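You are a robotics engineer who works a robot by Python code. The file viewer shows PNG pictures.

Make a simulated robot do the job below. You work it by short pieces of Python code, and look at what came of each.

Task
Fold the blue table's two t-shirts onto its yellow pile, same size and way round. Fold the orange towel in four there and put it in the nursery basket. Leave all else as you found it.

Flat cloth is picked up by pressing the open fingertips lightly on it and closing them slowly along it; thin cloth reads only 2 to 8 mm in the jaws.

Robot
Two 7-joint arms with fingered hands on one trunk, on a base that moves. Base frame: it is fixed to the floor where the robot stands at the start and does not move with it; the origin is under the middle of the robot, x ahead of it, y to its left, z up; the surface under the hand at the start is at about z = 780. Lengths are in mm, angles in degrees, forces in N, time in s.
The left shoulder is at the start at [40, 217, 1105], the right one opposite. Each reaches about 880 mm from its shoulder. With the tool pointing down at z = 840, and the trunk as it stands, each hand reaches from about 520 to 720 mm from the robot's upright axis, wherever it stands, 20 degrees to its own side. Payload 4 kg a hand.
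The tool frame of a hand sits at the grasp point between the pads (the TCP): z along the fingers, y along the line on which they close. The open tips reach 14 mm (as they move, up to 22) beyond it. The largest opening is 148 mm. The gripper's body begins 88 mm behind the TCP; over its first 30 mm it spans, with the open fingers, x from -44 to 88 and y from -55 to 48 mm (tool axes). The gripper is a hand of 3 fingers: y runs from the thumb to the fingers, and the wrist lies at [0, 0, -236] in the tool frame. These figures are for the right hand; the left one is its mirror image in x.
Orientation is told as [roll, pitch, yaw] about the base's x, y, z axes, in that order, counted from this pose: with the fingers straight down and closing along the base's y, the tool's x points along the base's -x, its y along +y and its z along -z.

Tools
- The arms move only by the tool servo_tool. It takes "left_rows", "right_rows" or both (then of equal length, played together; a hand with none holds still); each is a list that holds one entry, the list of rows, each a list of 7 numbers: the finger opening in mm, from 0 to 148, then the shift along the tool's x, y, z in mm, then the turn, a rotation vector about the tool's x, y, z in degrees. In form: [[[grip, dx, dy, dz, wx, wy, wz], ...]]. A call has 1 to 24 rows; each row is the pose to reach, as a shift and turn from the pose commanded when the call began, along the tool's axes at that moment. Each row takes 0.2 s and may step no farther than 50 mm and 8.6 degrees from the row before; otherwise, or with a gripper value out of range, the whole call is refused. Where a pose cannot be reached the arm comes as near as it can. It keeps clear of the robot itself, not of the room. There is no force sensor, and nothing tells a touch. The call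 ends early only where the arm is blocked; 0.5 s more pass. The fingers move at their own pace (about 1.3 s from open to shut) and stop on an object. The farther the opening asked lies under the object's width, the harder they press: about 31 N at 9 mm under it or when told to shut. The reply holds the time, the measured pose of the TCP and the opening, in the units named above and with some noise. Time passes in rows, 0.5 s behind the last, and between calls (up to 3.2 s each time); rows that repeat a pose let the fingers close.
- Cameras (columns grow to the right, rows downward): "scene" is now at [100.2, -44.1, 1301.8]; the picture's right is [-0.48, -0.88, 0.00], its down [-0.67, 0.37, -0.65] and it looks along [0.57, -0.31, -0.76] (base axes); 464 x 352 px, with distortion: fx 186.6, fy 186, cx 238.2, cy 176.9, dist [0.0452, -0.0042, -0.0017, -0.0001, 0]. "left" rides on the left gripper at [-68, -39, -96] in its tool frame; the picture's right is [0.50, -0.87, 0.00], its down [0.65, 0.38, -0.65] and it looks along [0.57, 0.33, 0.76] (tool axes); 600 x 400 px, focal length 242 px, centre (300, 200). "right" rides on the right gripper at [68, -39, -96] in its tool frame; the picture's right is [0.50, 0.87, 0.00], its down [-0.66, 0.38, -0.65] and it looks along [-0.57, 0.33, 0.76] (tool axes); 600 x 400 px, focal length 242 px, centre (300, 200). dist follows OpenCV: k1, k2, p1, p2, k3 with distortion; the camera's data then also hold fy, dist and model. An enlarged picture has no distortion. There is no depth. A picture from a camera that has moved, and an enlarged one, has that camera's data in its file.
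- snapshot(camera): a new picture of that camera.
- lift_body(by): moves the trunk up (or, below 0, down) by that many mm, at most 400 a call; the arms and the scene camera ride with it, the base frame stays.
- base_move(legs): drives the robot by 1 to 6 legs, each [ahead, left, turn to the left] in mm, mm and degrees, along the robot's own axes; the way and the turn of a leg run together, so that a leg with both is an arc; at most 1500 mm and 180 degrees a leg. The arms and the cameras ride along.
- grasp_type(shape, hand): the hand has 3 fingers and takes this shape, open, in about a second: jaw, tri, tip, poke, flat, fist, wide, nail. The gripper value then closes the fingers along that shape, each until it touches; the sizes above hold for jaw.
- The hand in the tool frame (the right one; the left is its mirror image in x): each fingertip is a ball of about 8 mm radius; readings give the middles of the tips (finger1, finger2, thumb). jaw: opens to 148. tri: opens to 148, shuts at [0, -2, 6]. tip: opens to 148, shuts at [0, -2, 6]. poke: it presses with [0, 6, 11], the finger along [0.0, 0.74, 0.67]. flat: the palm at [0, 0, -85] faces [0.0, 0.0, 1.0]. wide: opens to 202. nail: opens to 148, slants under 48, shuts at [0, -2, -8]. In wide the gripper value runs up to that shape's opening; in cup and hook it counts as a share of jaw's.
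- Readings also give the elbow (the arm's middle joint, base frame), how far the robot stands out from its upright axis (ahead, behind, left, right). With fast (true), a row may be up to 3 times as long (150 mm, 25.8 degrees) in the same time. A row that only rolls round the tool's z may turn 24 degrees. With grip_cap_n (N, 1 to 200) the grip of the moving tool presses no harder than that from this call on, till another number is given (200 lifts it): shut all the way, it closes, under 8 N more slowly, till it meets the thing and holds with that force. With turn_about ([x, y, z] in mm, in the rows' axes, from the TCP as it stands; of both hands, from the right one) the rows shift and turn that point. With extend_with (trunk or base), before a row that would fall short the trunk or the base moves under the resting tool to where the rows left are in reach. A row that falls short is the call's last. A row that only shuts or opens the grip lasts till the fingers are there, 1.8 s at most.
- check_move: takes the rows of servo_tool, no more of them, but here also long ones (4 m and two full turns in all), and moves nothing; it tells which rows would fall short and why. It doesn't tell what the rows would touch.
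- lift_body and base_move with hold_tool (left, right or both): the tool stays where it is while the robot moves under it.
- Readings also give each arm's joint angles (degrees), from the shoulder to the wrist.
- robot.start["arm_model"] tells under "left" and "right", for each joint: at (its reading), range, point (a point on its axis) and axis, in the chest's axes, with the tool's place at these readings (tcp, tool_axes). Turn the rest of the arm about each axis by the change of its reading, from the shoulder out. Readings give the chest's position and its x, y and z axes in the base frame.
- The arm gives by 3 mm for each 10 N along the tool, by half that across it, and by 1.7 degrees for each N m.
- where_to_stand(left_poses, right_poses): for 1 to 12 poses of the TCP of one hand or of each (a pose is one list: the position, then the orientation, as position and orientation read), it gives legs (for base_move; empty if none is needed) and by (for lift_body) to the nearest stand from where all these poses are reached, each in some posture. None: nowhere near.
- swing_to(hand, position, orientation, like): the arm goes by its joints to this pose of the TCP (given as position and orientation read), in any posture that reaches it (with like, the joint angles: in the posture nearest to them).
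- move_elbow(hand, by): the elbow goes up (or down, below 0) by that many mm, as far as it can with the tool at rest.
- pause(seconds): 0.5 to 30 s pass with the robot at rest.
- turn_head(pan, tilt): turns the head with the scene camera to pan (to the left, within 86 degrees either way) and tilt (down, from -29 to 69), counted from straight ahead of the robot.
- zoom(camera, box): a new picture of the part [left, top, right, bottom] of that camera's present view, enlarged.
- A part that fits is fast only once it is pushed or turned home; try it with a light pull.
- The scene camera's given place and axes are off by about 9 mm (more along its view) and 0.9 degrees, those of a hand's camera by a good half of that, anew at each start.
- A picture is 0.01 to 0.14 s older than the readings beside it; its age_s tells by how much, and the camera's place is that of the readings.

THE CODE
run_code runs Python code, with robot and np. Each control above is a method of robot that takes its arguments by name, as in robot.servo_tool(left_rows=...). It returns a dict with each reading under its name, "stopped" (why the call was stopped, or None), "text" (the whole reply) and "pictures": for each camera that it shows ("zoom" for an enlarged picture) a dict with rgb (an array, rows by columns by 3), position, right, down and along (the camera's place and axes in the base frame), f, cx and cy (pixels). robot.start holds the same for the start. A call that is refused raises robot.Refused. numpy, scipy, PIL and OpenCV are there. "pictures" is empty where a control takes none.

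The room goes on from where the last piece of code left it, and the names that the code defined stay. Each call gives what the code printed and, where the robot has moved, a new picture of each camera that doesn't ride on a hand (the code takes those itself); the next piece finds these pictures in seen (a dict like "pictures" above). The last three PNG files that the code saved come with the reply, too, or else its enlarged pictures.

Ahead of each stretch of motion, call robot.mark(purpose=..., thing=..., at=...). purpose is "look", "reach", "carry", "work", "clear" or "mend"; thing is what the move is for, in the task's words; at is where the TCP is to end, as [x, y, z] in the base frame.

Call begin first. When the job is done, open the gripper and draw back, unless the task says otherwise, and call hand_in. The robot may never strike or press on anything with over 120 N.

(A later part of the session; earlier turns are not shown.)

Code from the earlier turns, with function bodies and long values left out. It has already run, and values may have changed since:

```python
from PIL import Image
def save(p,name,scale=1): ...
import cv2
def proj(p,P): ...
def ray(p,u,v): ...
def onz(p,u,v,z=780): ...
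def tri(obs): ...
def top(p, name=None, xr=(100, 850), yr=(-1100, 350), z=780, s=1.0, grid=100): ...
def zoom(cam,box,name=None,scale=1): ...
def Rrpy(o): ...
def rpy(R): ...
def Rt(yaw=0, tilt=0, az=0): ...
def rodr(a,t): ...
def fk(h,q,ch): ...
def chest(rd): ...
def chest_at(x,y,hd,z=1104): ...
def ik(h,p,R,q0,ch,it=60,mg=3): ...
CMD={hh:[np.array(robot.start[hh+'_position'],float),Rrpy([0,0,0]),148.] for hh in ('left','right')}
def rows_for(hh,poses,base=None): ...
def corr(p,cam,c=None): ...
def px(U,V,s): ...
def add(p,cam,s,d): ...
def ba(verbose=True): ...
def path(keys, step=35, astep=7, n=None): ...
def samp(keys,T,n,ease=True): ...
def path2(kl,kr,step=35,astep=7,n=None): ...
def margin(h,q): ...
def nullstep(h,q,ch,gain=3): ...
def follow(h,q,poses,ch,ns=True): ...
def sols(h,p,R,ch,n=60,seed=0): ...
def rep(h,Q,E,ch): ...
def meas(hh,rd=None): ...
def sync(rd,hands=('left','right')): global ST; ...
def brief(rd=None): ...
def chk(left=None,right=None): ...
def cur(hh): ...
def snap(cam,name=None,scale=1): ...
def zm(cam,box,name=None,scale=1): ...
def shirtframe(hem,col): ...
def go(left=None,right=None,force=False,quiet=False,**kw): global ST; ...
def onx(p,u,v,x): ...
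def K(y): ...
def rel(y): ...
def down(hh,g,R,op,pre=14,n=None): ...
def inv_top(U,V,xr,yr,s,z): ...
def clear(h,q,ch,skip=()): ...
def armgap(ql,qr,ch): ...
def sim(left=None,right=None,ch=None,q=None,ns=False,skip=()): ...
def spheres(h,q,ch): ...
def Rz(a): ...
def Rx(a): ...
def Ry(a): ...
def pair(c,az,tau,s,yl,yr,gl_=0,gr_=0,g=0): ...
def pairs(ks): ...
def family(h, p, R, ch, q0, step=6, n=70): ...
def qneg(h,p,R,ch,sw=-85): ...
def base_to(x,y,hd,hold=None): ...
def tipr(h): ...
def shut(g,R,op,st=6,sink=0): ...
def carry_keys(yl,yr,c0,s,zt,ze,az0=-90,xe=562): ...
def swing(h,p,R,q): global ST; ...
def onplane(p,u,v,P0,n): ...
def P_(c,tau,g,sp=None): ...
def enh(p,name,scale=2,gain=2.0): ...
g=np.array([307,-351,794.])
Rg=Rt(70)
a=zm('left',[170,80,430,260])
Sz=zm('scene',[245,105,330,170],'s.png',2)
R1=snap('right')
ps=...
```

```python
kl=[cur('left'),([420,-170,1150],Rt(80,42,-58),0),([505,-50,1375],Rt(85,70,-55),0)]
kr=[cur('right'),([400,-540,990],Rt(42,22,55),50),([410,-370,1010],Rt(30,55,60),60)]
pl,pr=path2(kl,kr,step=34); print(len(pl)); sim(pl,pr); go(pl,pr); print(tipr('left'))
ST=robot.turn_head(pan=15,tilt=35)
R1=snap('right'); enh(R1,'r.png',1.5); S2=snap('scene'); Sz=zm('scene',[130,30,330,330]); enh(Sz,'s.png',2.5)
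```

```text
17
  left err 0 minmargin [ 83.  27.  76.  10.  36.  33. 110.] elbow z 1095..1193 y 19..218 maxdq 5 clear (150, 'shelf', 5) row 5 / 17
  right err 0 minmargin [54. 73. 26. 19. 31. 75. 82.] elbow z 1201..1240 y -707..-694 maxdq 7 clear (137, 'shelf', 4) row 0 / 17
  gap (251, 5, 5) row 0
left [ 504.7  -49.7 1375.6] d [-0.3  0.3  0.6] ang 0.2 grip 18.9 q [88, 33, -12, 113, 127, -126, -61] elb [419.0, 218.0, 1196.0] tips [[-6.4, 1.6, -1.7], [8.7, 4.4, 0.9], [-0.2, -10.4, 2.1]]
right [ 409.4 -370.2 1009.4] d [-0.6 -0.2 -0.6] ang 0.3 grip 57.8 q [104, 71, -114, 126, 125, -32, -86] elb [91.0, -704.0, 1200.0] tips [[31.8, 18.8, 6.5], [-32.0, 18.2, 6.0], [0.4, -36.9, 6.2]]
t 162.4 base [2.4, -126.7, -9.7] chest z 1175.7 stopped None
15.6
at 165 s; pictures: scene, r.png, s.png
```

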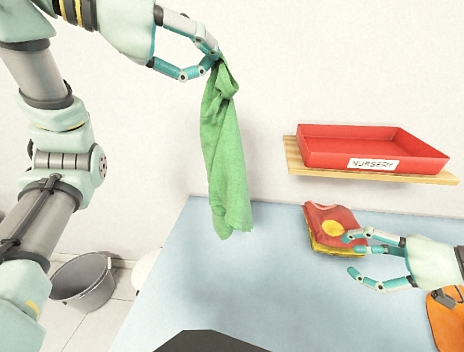

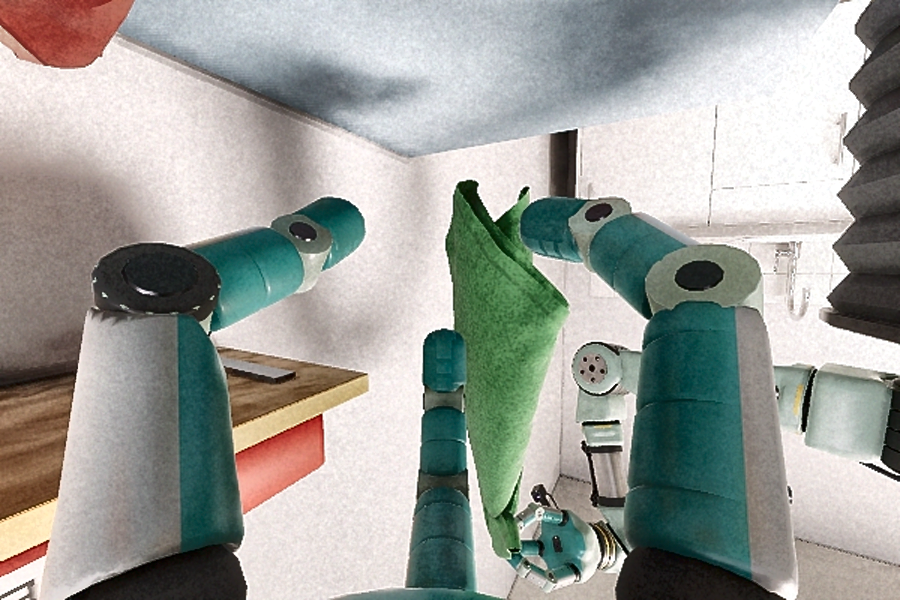

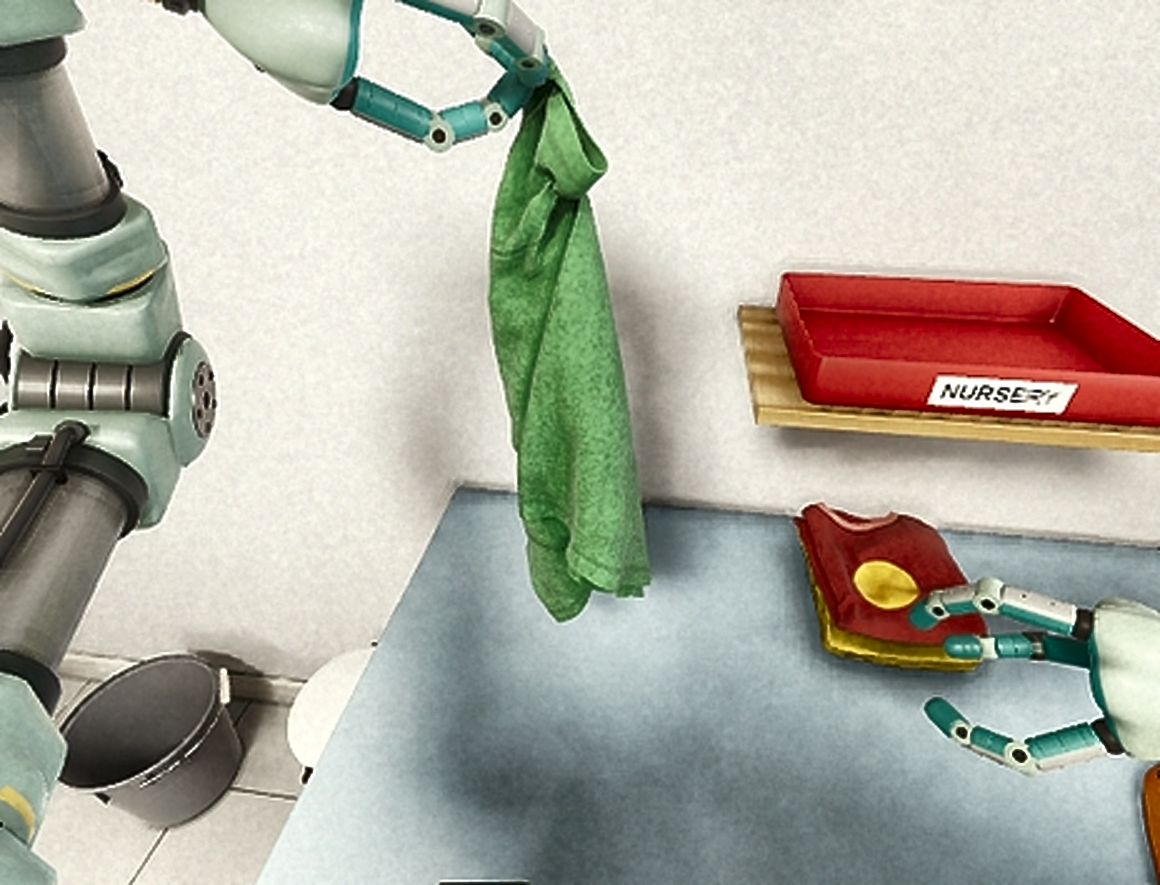

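```python
a=zm('right',[270,105,420,255]); enh(a,'a.png',2)
b=zm('scene',[195,170,275,250]); enh(b,'b.png',2.5)
c=zm('scene',[180,45,270,135]); enh(c,'c.png',2.5)
```

```text
at 167 s; pictures: a.png, b.png, c.png
```

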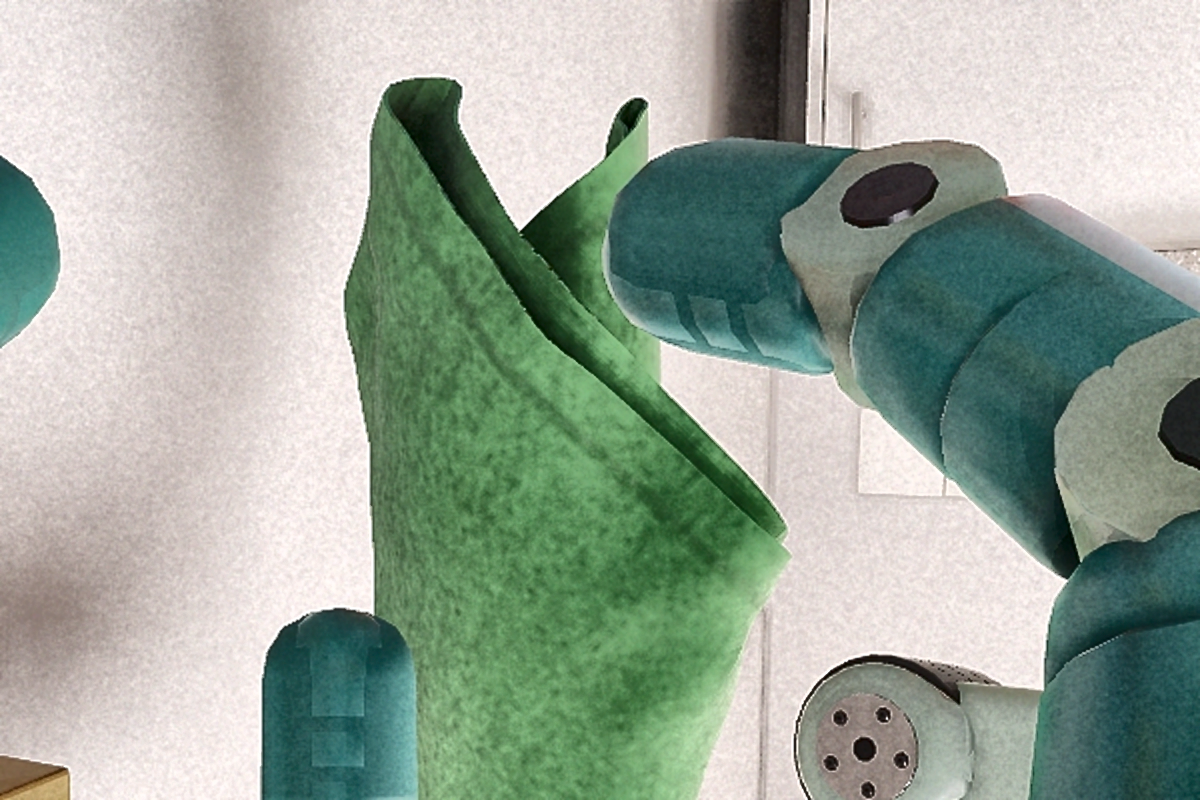

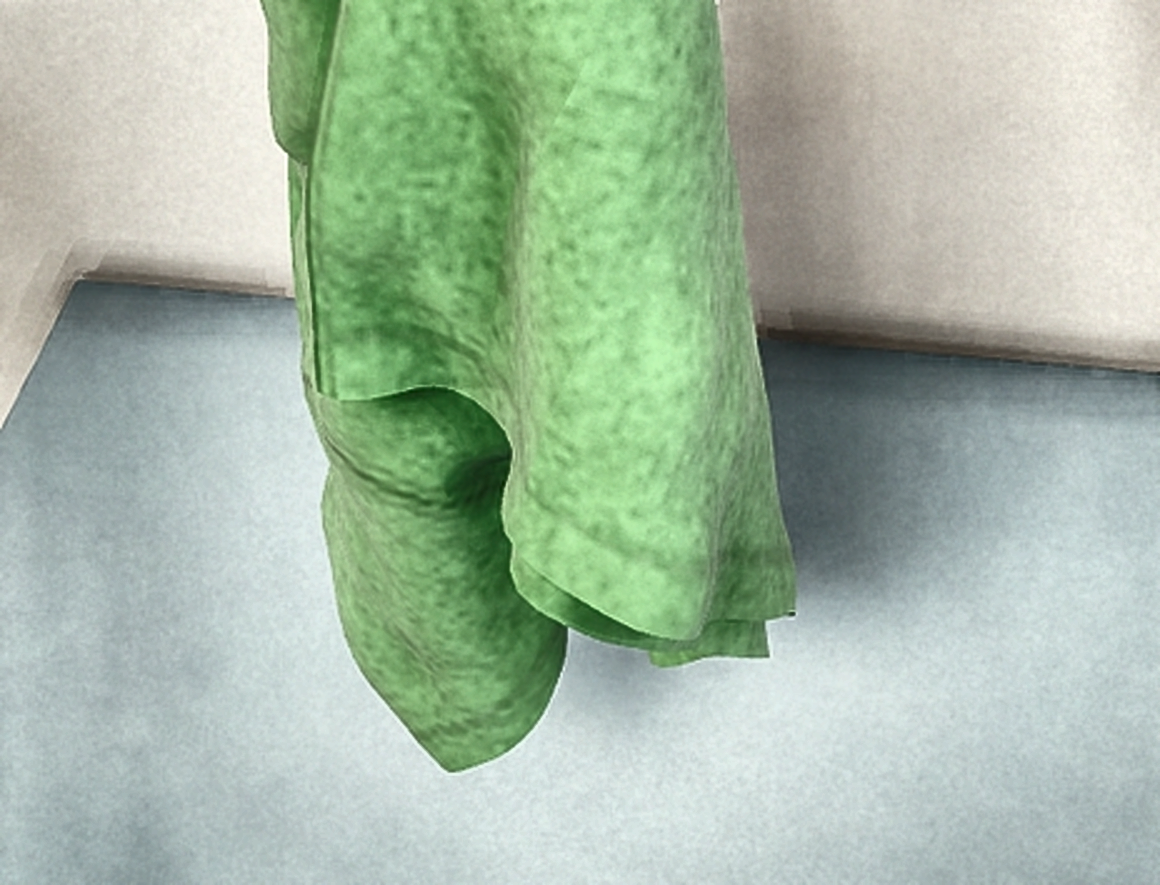

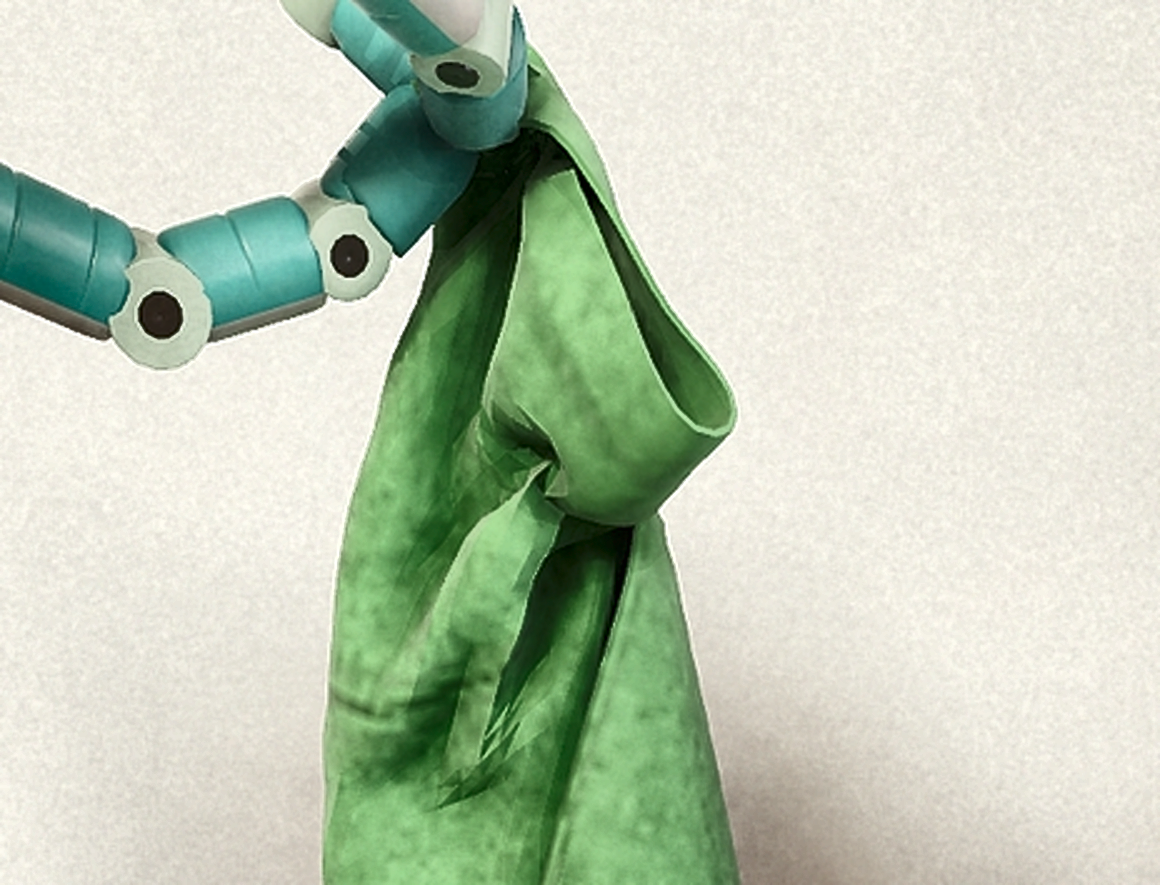

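```python
def epi(p1,uv1,p2,uv2s):
    return [tri([(p1,*uv1),(p2,*u)]) for u in uv2s]
print('corner',epi(b,px(320,397,2.5),a,[px(789,552,2),px(783,535,2)]))
print('hem',epi(b,px(430,386,2.5),a,[px(700,470,2),px(740,510,2),px(660,435,2)]))
print('hem2',epi(b,px(700,640,2.5),a,[px(550,340,2),px(600,380,2)]))
print('other sleeve',epi(b,px(452,770,2.5),a,[px(640,100,2)]))
print('seam',epi(b,px(310,200,2.5),a,[px(700,790,2),px(730,680,2),px(715,740,2)]))
print('low',epi(b,px(660,665,2.5),a,[px(455,80,2)]))
```

```text
corner [(array([ 445.5,  -37.1, 1069.9]), array([11.7, 11.7])), (array([ 448.7,  -35.8, 1065.3]), array([12.8, 12.8]))]
hem [(array([ 473.3,  -54.1, 1044.4]), array([14.8, 14.8])), (array([ 459.6,  -56.9, 1057.1]), array([15.2, 15.2])), (array([ 487. ,  -51.5, 1032.5]), array([13.8, 13.8]))]
hem2 [(array([ 479.7, -125.6,  988.4]), array([7.2, 7.2])), (array([ 466.6, -125.3, 1001. ]), array([5.1, 5.1]))]
other sleeve [(array([482.1, -57.8, 914.4]), array([0.5, 0.5]))]
seam [(array([ 456.7,  -45.6, 1138.6]), array([7.6, 7.6])), (array([ 462.1,  -35.1, 1114.4]), array([8.9, 8.9])), (array([ 458.9,  -40.6, 1127.8]), array([0., 0.]))]
low [(array([ 522.9, -111.1,  913.5]), array([0.1, 0.1]))]
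at 167 s; pictures: none, as the robot has not moved
```

```python
def epiplot(p1,pts,s1,p2,name,s2=2,rng=(250,750)):
    enh(p2,name,s2); im=np.array(Image.open(name))
    cols=[(255,0,0),(0,0,255),(255,0,255),(255,128,0),(0,0,0),(0,200,200)]
    for i,uv in enumerate(pts):
        d=ray(p1,*px(*uv,s1)); T=np.arange(rng[0],rng[1],10.); P=p1['position']+T[:,None]*d; U=(proj(p2,P)+.5)*s2-.5
        for t,Pp,u in zip(T,P,U):
            if abs(u).max()<5000:
                cv2.circle(im,(int(u[0]),int(u[1])),2,cols[i%6],-1)
                if t%50==0: cv2.putText(im,f"{Pp[0]:.0f},{Pp[1]:.0f},{Pp[2]:.0f}",(int(u[0])+4,int(u[1])),0,0.45,cols[i%6],1)
    Image.fromarray(im).save(name)
epiplot(b,[(320,397),(510,450),(515,570),(700,640),(795,613)],2.5,a,'a.png')
epiplot(a,[(789,552),(783,535),(550,340),(385,100)],2,b,'b.png',2.5,rng=(200,600))
L1=snap('left'); enh(L1,'l.png',2)
```

```text
at 167 s; pictures: a.png, b.png, l.png
```

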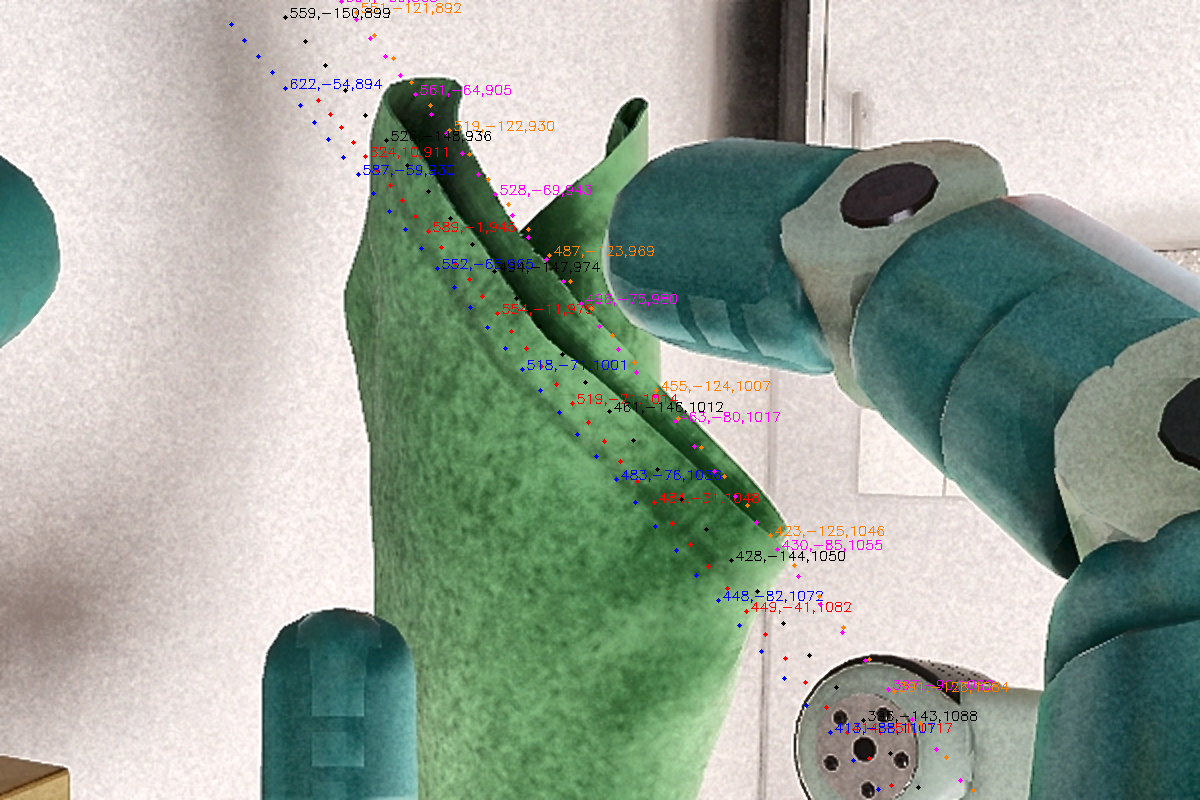

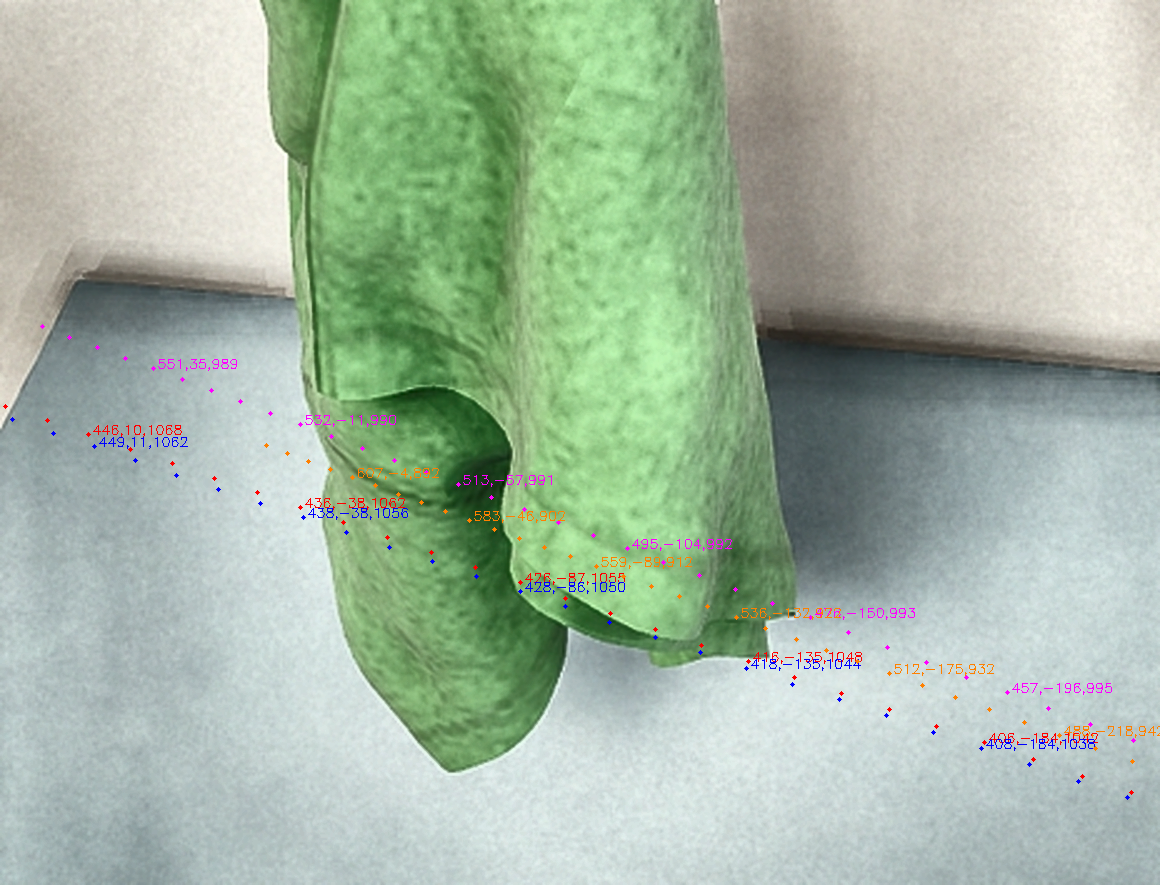

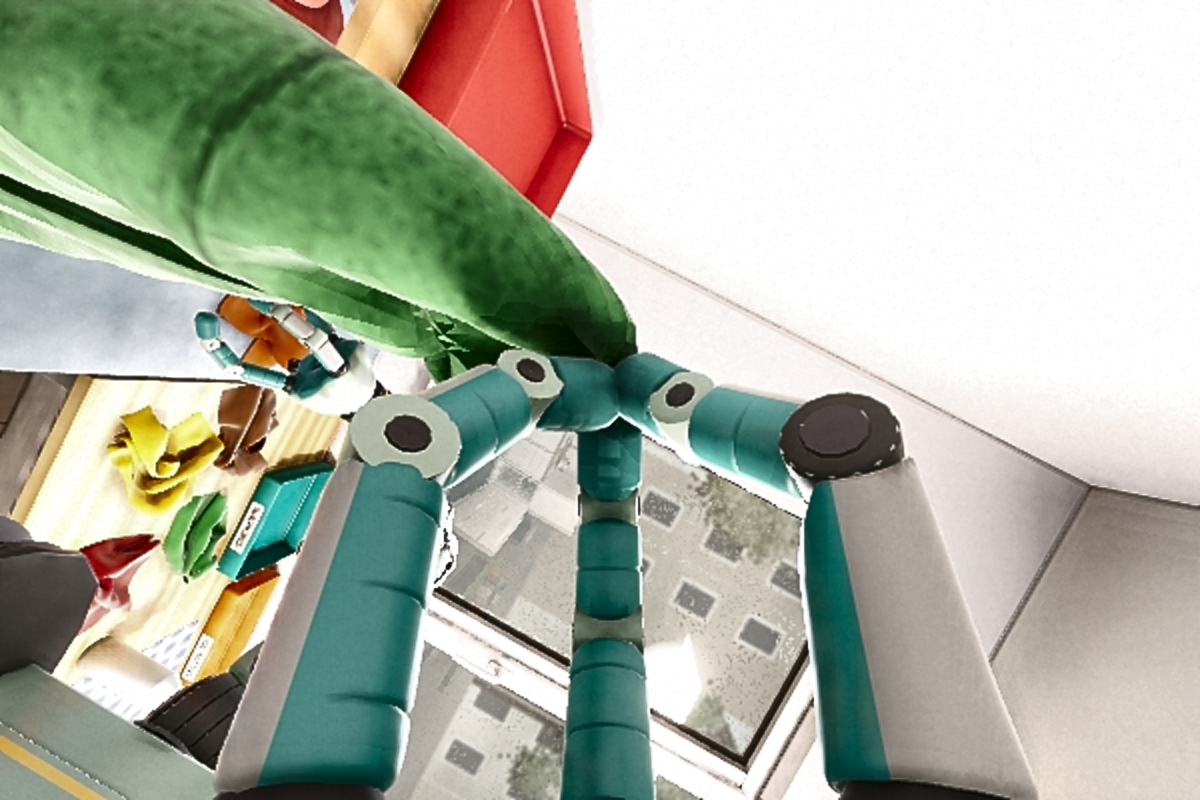

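```python
robot.mark(purpose='reach',thing='green t-shirt',at=[542,-96,1035])
RL=Rz(65)@CMD['left'][1]
kl=[cur('left'),([560,0,1350],RL,0)]
kr=[cur('right'),([455,-185,1030],Rt(38,85,42),64)]
pl,pr=path2(kl,kr,step=25,astep=5.5); print(len(pl),sim(pl,pr)); go(pl,pr)
```

```text
left err 0 minmargin [ 48.  56.  70.  20.  40.  13. 113.] elbow z 1195..1349 y 219..245 maxdq 7 clear (233, 'wall', 6) row 12 / 13
  right err 0 minmargin [ 64.  65.  27.   5.  42. 117.  85.] elbow z 1007..1209 y -701..-607 maxdq 24 clear (88, 'wood', 8) row 12 / 13
  gap (303, 5, 5) row 12
13 {'left': array([ 122.46719307,   36.26830366,  -76.7168285 ,  119.55331632,
        118.57906918, -150.64881905,   16.53563954]), 'right': array([ 52.58764822,  42.2940289 , -74.9701832 , 137.62452021,
         7.7544311 , -47.18372767,  -8.25980227])}
left [5.5990e+02 7.0000e-01 1.3501e+03] d [-0.1  0.7  0.1] ang 0.2 grip 18.5 q [127, 37, -82, 120, 116, -144, 14] elb [355.0, 234.0, 1367.0] tips [[-5.5, 0.2, -0.5], [8.7, 4.4, 0.9], [0.8, -9.1, 1.5]]
right [ 455.  -184.3 1029.6] d [ 0.   0.7 -0.4] ang 0.3 grip 62.4 q [52, 42, -75, 138, 8, -48, -9] elb [202.0, -606.0, 1005.0] tips [[35.9, 20.2, 5.5], [-34.0, 19.7, 5.9], [-0.1, -40.1, 5.6]]
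t 170.6 base [2.4, -126.7, -9.7] chest z 1178.0 stopped None
at 171 s; pictures: scene
```

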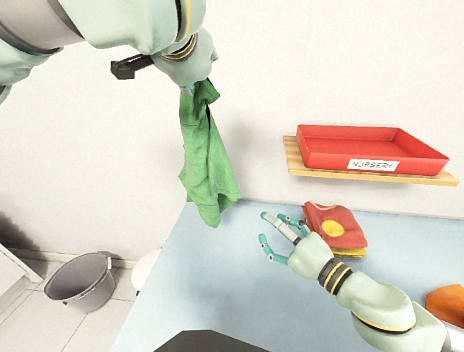

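```python
a=snap('right'); enh(a,'a.png',2)
b=zm('scene',[150,130,290,260]); enh(b,'b.png',2.5)
```

```text
at 172 s; pictures: a.png, b.png
```

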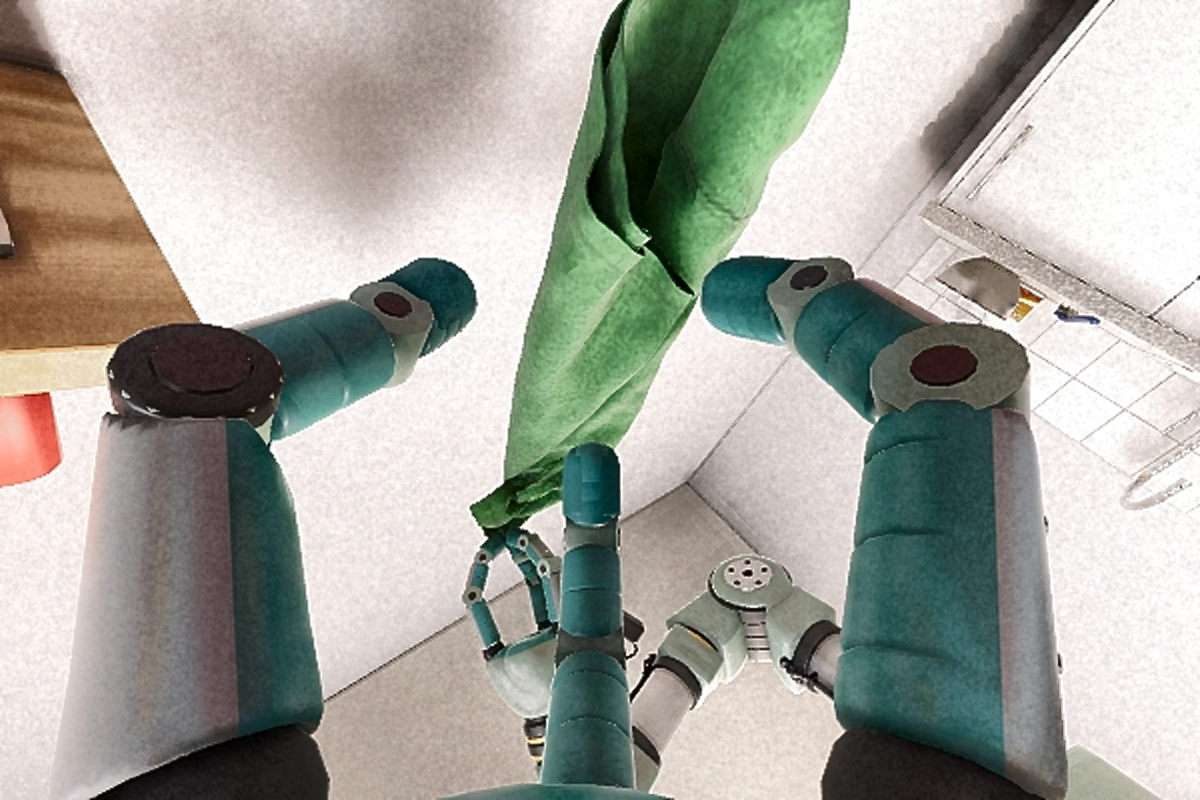

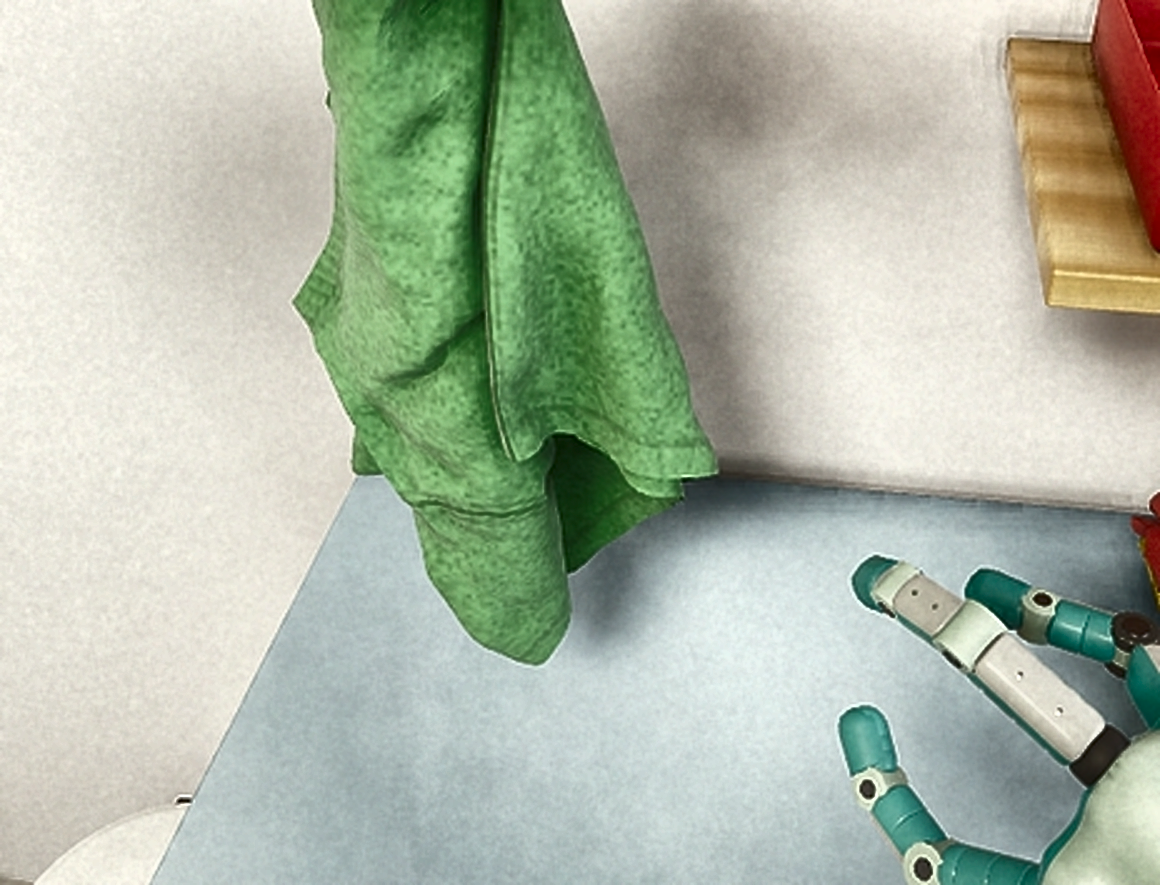

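```python
a=zm('right',[270,70,390,180]); b=zm('scene',[185,165,265,235])
enh(a,'a.png',2); enh(b,'b.png',2.5)
```

```text
at 172 s; pictures: a.png, b.png
```

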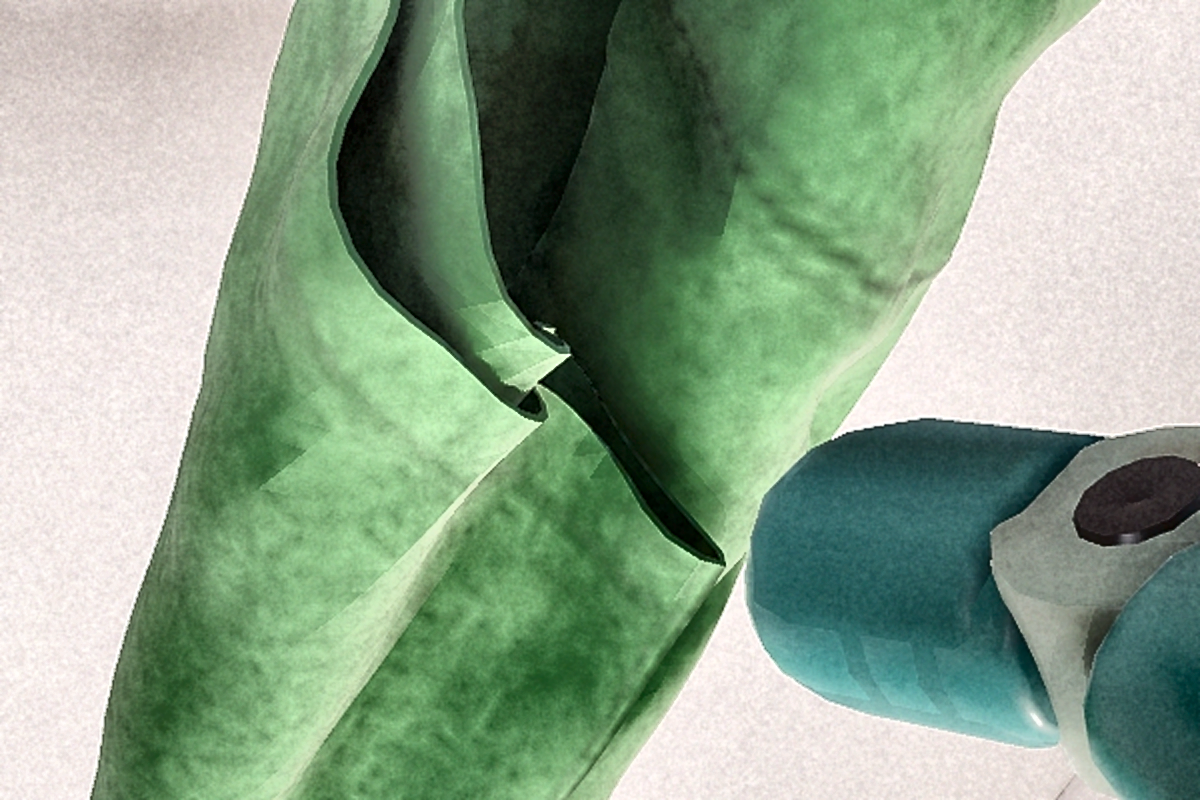

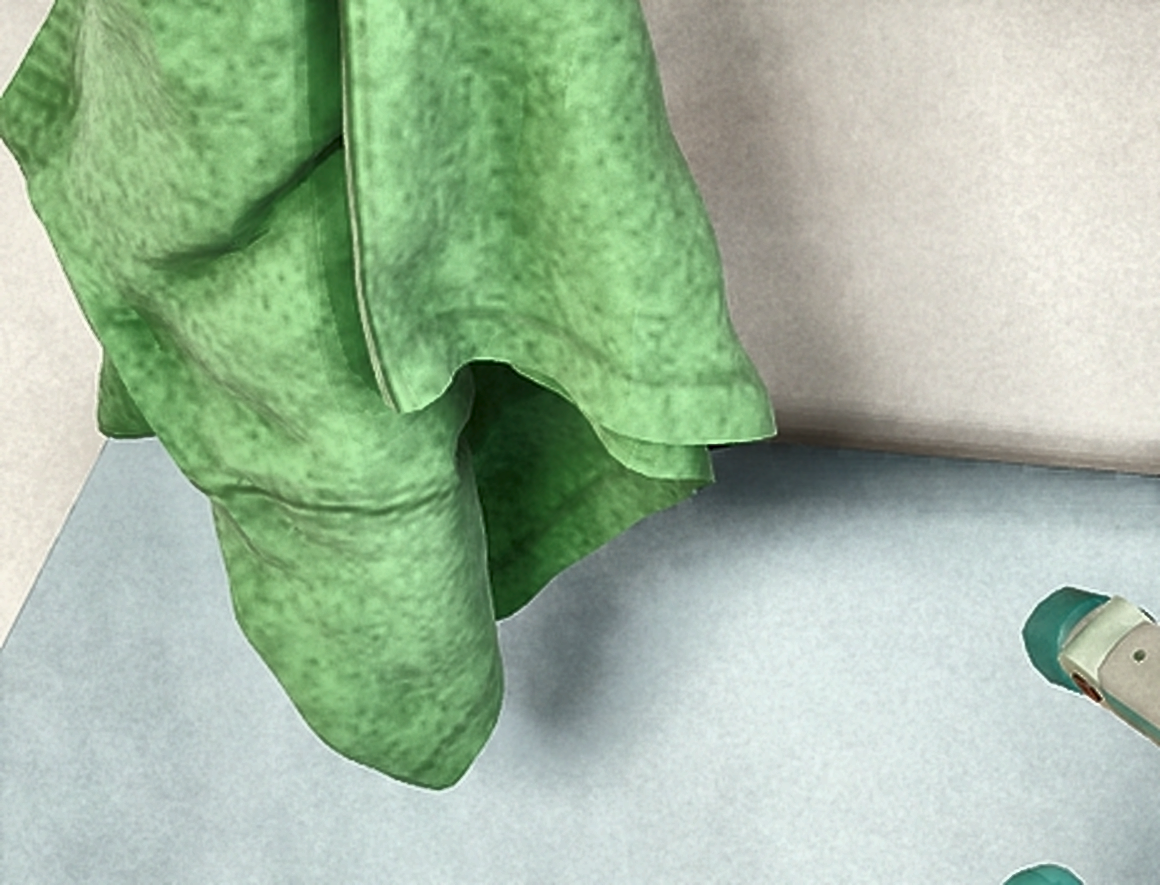

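```python
print('corner',epi(b,px(399,411,2.5),a,[px(722,563,2)]))
print('ridge',epi(b,px(776,434,2.5),a,[px(545,418,2)]), epi(b,px(713,481,2.5),a,[px(569,352,2)]))
print('mid',epi(b,px(470,362,2.5),a,[px(u,v,2) for u,v in [(660,525),(625,480),(590,430),(560,400)]]))
print('seam',epi(b,px(352,200,2.5),a,[px(u,v,2) for u,v in [(660,680),(620,735),(580,790)]]))
print('behind',epi(b,px(210,495,2.5),a,[px(948,262,2)]),epi(b,px(455,478,2.5),a,[px(735,172,2),px(700,100,2)]))
print('crease',epi(b,px(338,142,2.5),a,[px(625,735,2),px(725,590,2)]))
```

```text
corner [(array([ 520.6,  -20.4, 1046.5]), array([0.3, 0.3]))]
ridge [(array([ 524.5,  -97. , 1031.3]), array([10.9, 10.9]))] [(array([ 526.7,  -86.6, 1021. ]), array([4.5, 4.5]))]
mid [(array([ 531.7,  -31.6, 1047.7]), array([4., 4.])), (array([ 539.2,  -31.3, 1043.9]), array([1.7, 1.7])), (array([ 547.3,  -30.9, 1039.5]), array([0.7, 0.7])), (array([ 552.8,  -31.1, 1037.1]), array([2.8, 2.8]))]
seam [(array([ 535.1,   -3.7, 1082.5]), array([9.5, 9.5])), (array([ 530.6,   -7.8, 1090.3]), array([5.4, 5.4])), (array([ 526.1,  -12.2, 1098.1]), array([1.3, 1.3]))]
behind [(array([539.9,  34. , 997.9]), array([0.3, 0.3]))] [(array([551.7, -23.5, 997.9]), array([0.2, 0.2])), (array([561.8, -22.4, 991. ]), array([2.5, 2.5]))]
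crease [(array([ 536.7,   -1.1, 1096.4]), array([9.9, 9.9])), (array([ 548.8,    9.3, 1075.7]), array([20.8, 20.8]))]
at 172 s; pictures: none, as the robot has not moved
```

```python
az=18; P=np.array([531,-24,1059.]); Rg=Rt(az-60,90,az); d=Rg[:,2]; T=P-4*d
robot.mark(purpose='reach',thing='green t-shirt',at=T.tolist())
pr=path([cur('right'),(T-75*d+[0,-35,0],Rt(az-48,89,az+4),44),(T-45*d,Rg,40),(T,Rg,40)],step=18,astep=7)
print(len(pr),sim(right=pr)); go(right=pr)
a=zm('right',[170,70,430,260]); b=zm('scene',[185,165,265,235]); enh(a,'a.png',1.5); enh(b,'b.png',2)
```

```text
right err 0 minmargin [ 92.  14.  74.   4. 155.  78. 142.] elbow z 860..995 y -596..-295 maxdq 6 clear (-27, 'wood', 8) row 6 / 15
  gap (212, 5, 5) row 14
15 {'left': array([ 126.8,   37.4,  -81.7,  120.4,  115.9, -143.6,   13.7]), 'right': array([ 30.98730016,  -9.28560295, -59.04004732, 115.08773544,
        -8.78176841, -76.08070675,  30.06850297])}
left [ 559.7    1.6 1350.6] d [-0.3  1.6  0.6] ang 0.3 grip 18.5 q [127, 37, -82, 120, 116, -144, 14] elb [355.0, 233.0, 1368.0] tips [[-5.5, 0.2, -0.5], [8.7, 4.4, 0.9], [0.8, -9.1, 1.5]]
right [ 526.9  -23.8 1058.9] d [-0.3  1.4 -0.1] ang 0.3 grip 39.9 q [34, -8, -62, 116, -8, -79, 35] elb [229.0, -307.0, 890.0] tips [[23.9, 14.1, 5.9], [-25.2, 13.4, 6.1], [-0.3, -28.0, 5.6]]
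t 175.1 base [2.4, -126.7, -9.7] chest z 1178.5 stopped None
at 175 s; pictures: scene, a.png, b.png
```

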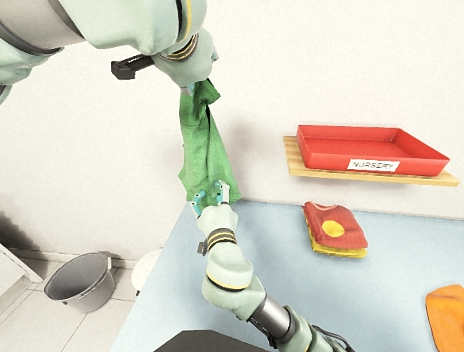

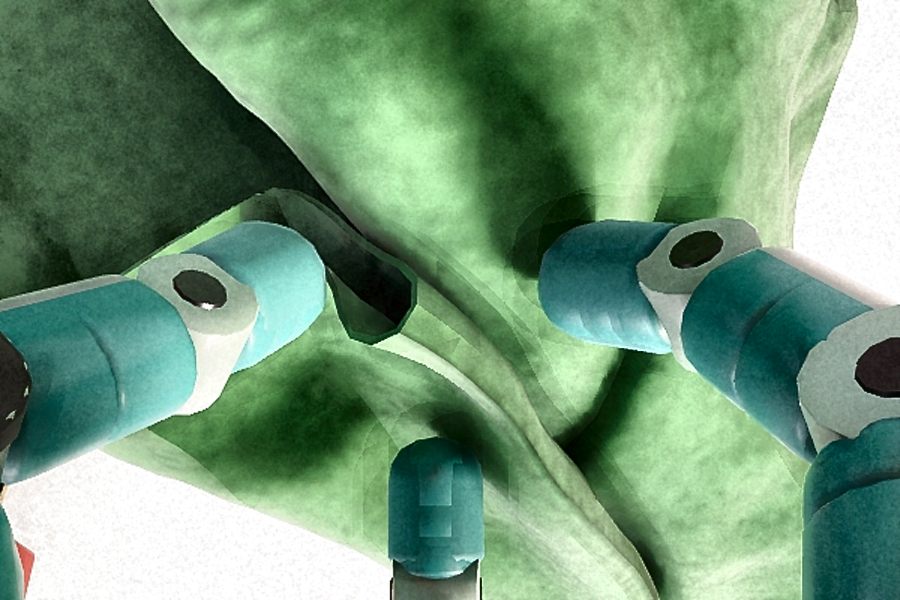

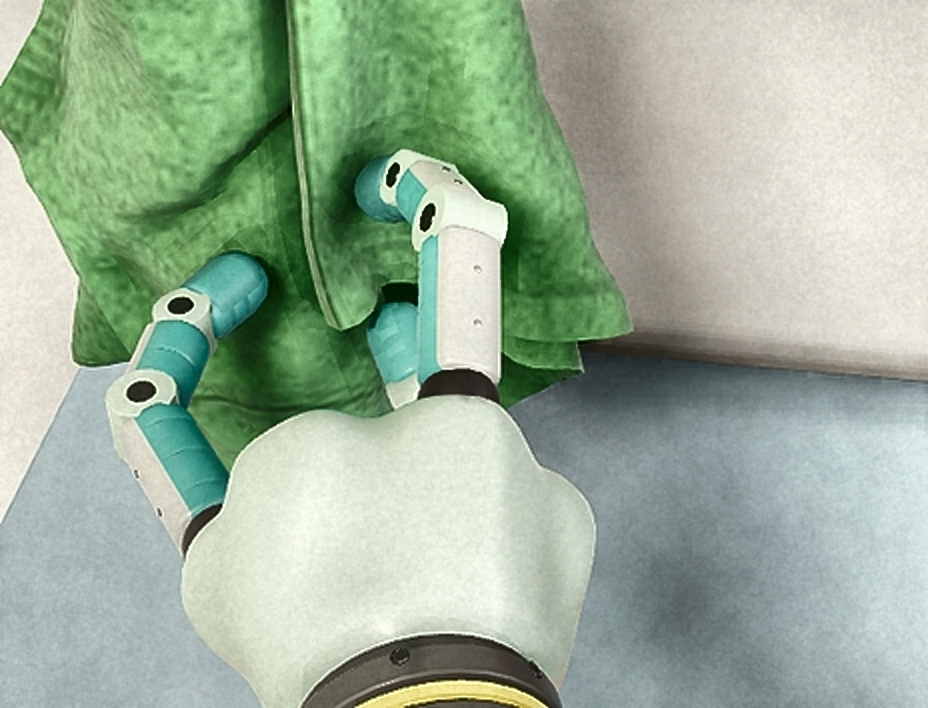

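```python
def sim(left=None,right=None,ch=None,q=None,ns=False,skip=(),lim=None):
    ch=ch or chest(ST); q=q or {h:np.array(ST[h+'_joint angles']) for h in ('left','right')}; out={}; worst=1e9
    n=len(left if left is not None else right)
    for h,ps in (('left',left),('right',right)):
        if ps is None: out[h]=np.tile(q[h],(n,1)); continue
        Q,E=follow(h,q[h],ps,ch,ns); out[h]=Q
        cl=[clear(h,x,ch,skip) for x in Q]; i=int(np.argmin([x[0] for x in cl])); worst=min(worst,cl[i][0])
        print(' ',h,rep(h,Q,E,ch),'clear',cl[i],'row',i,'/',n)
    g=[armgap(a,b,ch) for a,b in zip(out['left'],out['right'])]; print('  gap',min(g),'row',g.index(min(g)))
    if lim is not None and worst<lim: raise RuntimeError('too close')
    return {h:out[h][-1].round() for h in out}
def run(left=None,right=None,lim=10,**kw):
    sim(left,right,lim=lim); go(left,right,**kw); print('tips',tipr('left'),tipr('right'))
T2=T+np.array([3,-4,2.])
go(right=[(T2,Rg,32)]+shut(T2,Rg,32,st=8)); print(tipr('right'))
a=zm('right',[170,70,430,260]); b=zm('scene',[185,165,265,235]); enh(a,'a.png',1.5); enh(b,'b.png',2)
```

```text
left [ 559.8    1.7 1350.4] d [-0.2  1.7  0.4] ang 0.3 grip 18.5 q [127, 37, -82, 120, 116, -144, 14] elb [355.0, 233.0, 1368.0] tips [[-5.5, 0.2, -0.5], [8.7, 4.4, 0.9], [0.8, -9.1, 1.5]]
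right [ 529.7  -29.3 1061. ] d [-0.5 -0.1  0. ] ang 0.3 grip 19.1 q [34, -7, -61, 116, -7, -79, 34] elb [231.0, -312.0, 891.0] tips [[6.7, 2.3, 1.1], [-7.5, 3.0, 0.7], [0.4, -11.0, 1.3]]
t 177.8 base [2.4, -126.7, -9.7] chest z 1178.5 stopped None
15.0
at 178 s; pictures: scene, a.png, b.png
```

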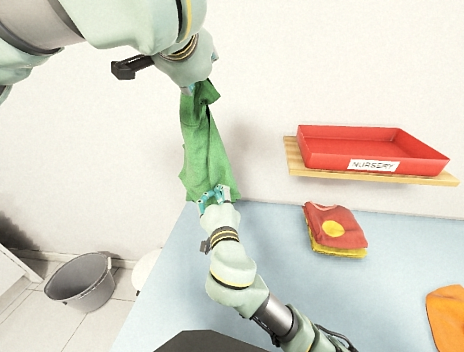

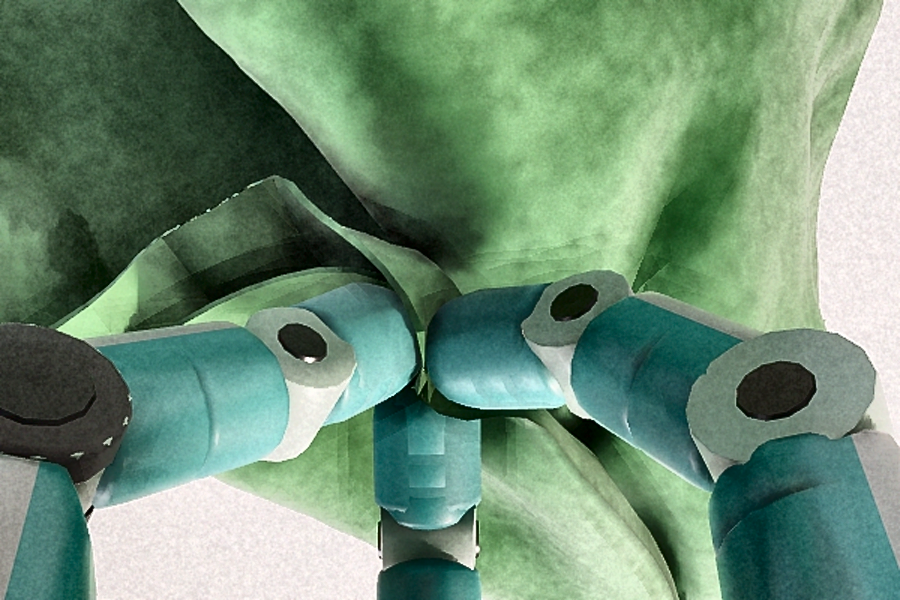

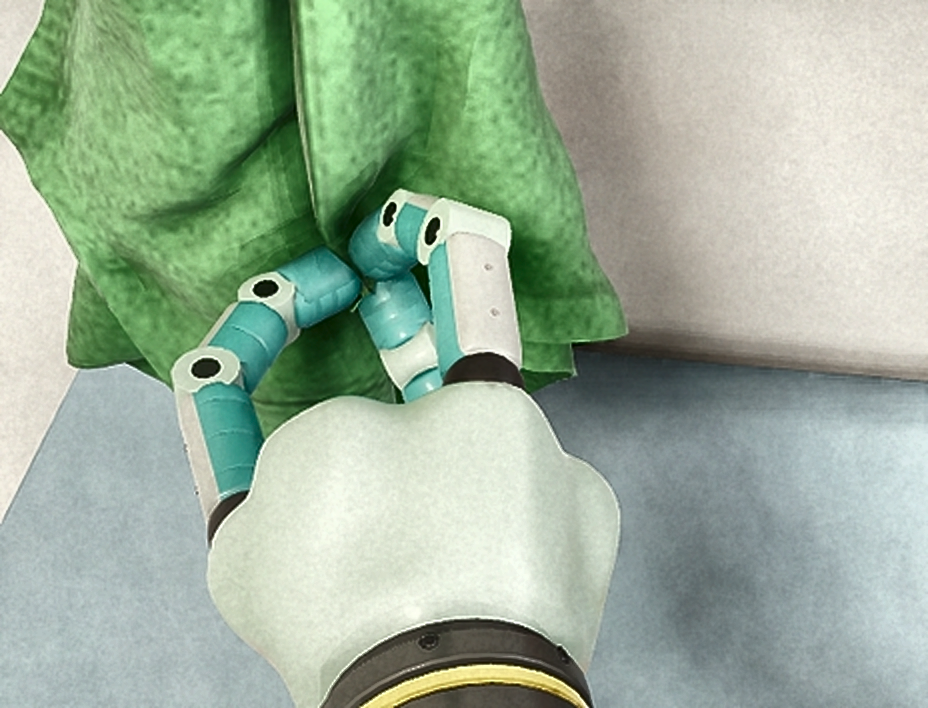

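```python
robot.mark(purpose='work',thing='green t-shirt',at=[470,-235,1230])
RL0=CMD['left'][1]
kl=[cur('left'),([525,30,1335],Rz(-10)@RL0,0),([480,55,1310],Rz(-30)@RL0,0)]
kr=[cur('right'),([495,-125,1115],Rt(-15,72,35),0),([470,-232,1235],Rt(15,55,45),0)]
pl,pr=path2(kl,kr,step=24,astep=6); print([round(np.linalg.norm(x[0]-y[0])) for x,y in zip(pl,pr)])
run(pl,pr,lim=5)
Sz=zm('scene',[100,40,380,290]); enh(Sz,'s.png',2.5)
```

```text
[288, 282, 277, 273, 271, 270, 271, 272, 275, 280, 286, 293, 297]
  left err 0 minmargin [ 44.  61.  66.   4.  49.  21. 142.] elbow z 1240..1361 y 239..363 maxdq 5 clear (237, 'wall', 6) row 0 / 13
  right err 0 minmargin [ 88.  18.  87.   9.  48.  51. 140.] elbow z 894..1157 y -548..-324 maxdq 14 clear (44, 'table', 8) row 0 / 13
  gap (186, 5, 5) row 4
left [ 479.3   55.6 1310.4] d [-0.7  0.6  0.4] ang 0.2 grip 18.7 q [109, 66, -51, 140, 110, -109, -32] elb [289.0, 372.0, 1252.0] tips [[-5.5, 0.2, -0.5], [8.7, 4.4, 0.9], [0.8, -9.1, 1.5]]
right [ 469.4 -232.2 1235.2] d [-0.6 -0.2  0.2] ang 0.2 grip 18.9 q [83, 27, -35, 122, 116, -112, 8] elb [311.0, -552.0, 1162.0] tips [[7.7, 3.5, 1.5], [-6.6, 1.8, -0.7], [0.4, -11.0, 1.3]]
t 181.0 base [2.4, -126.7, -9.7] chest z 1178.0 stopped None
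tips 14.0 15.2
at 182 s; pictures: scene, s.png
```

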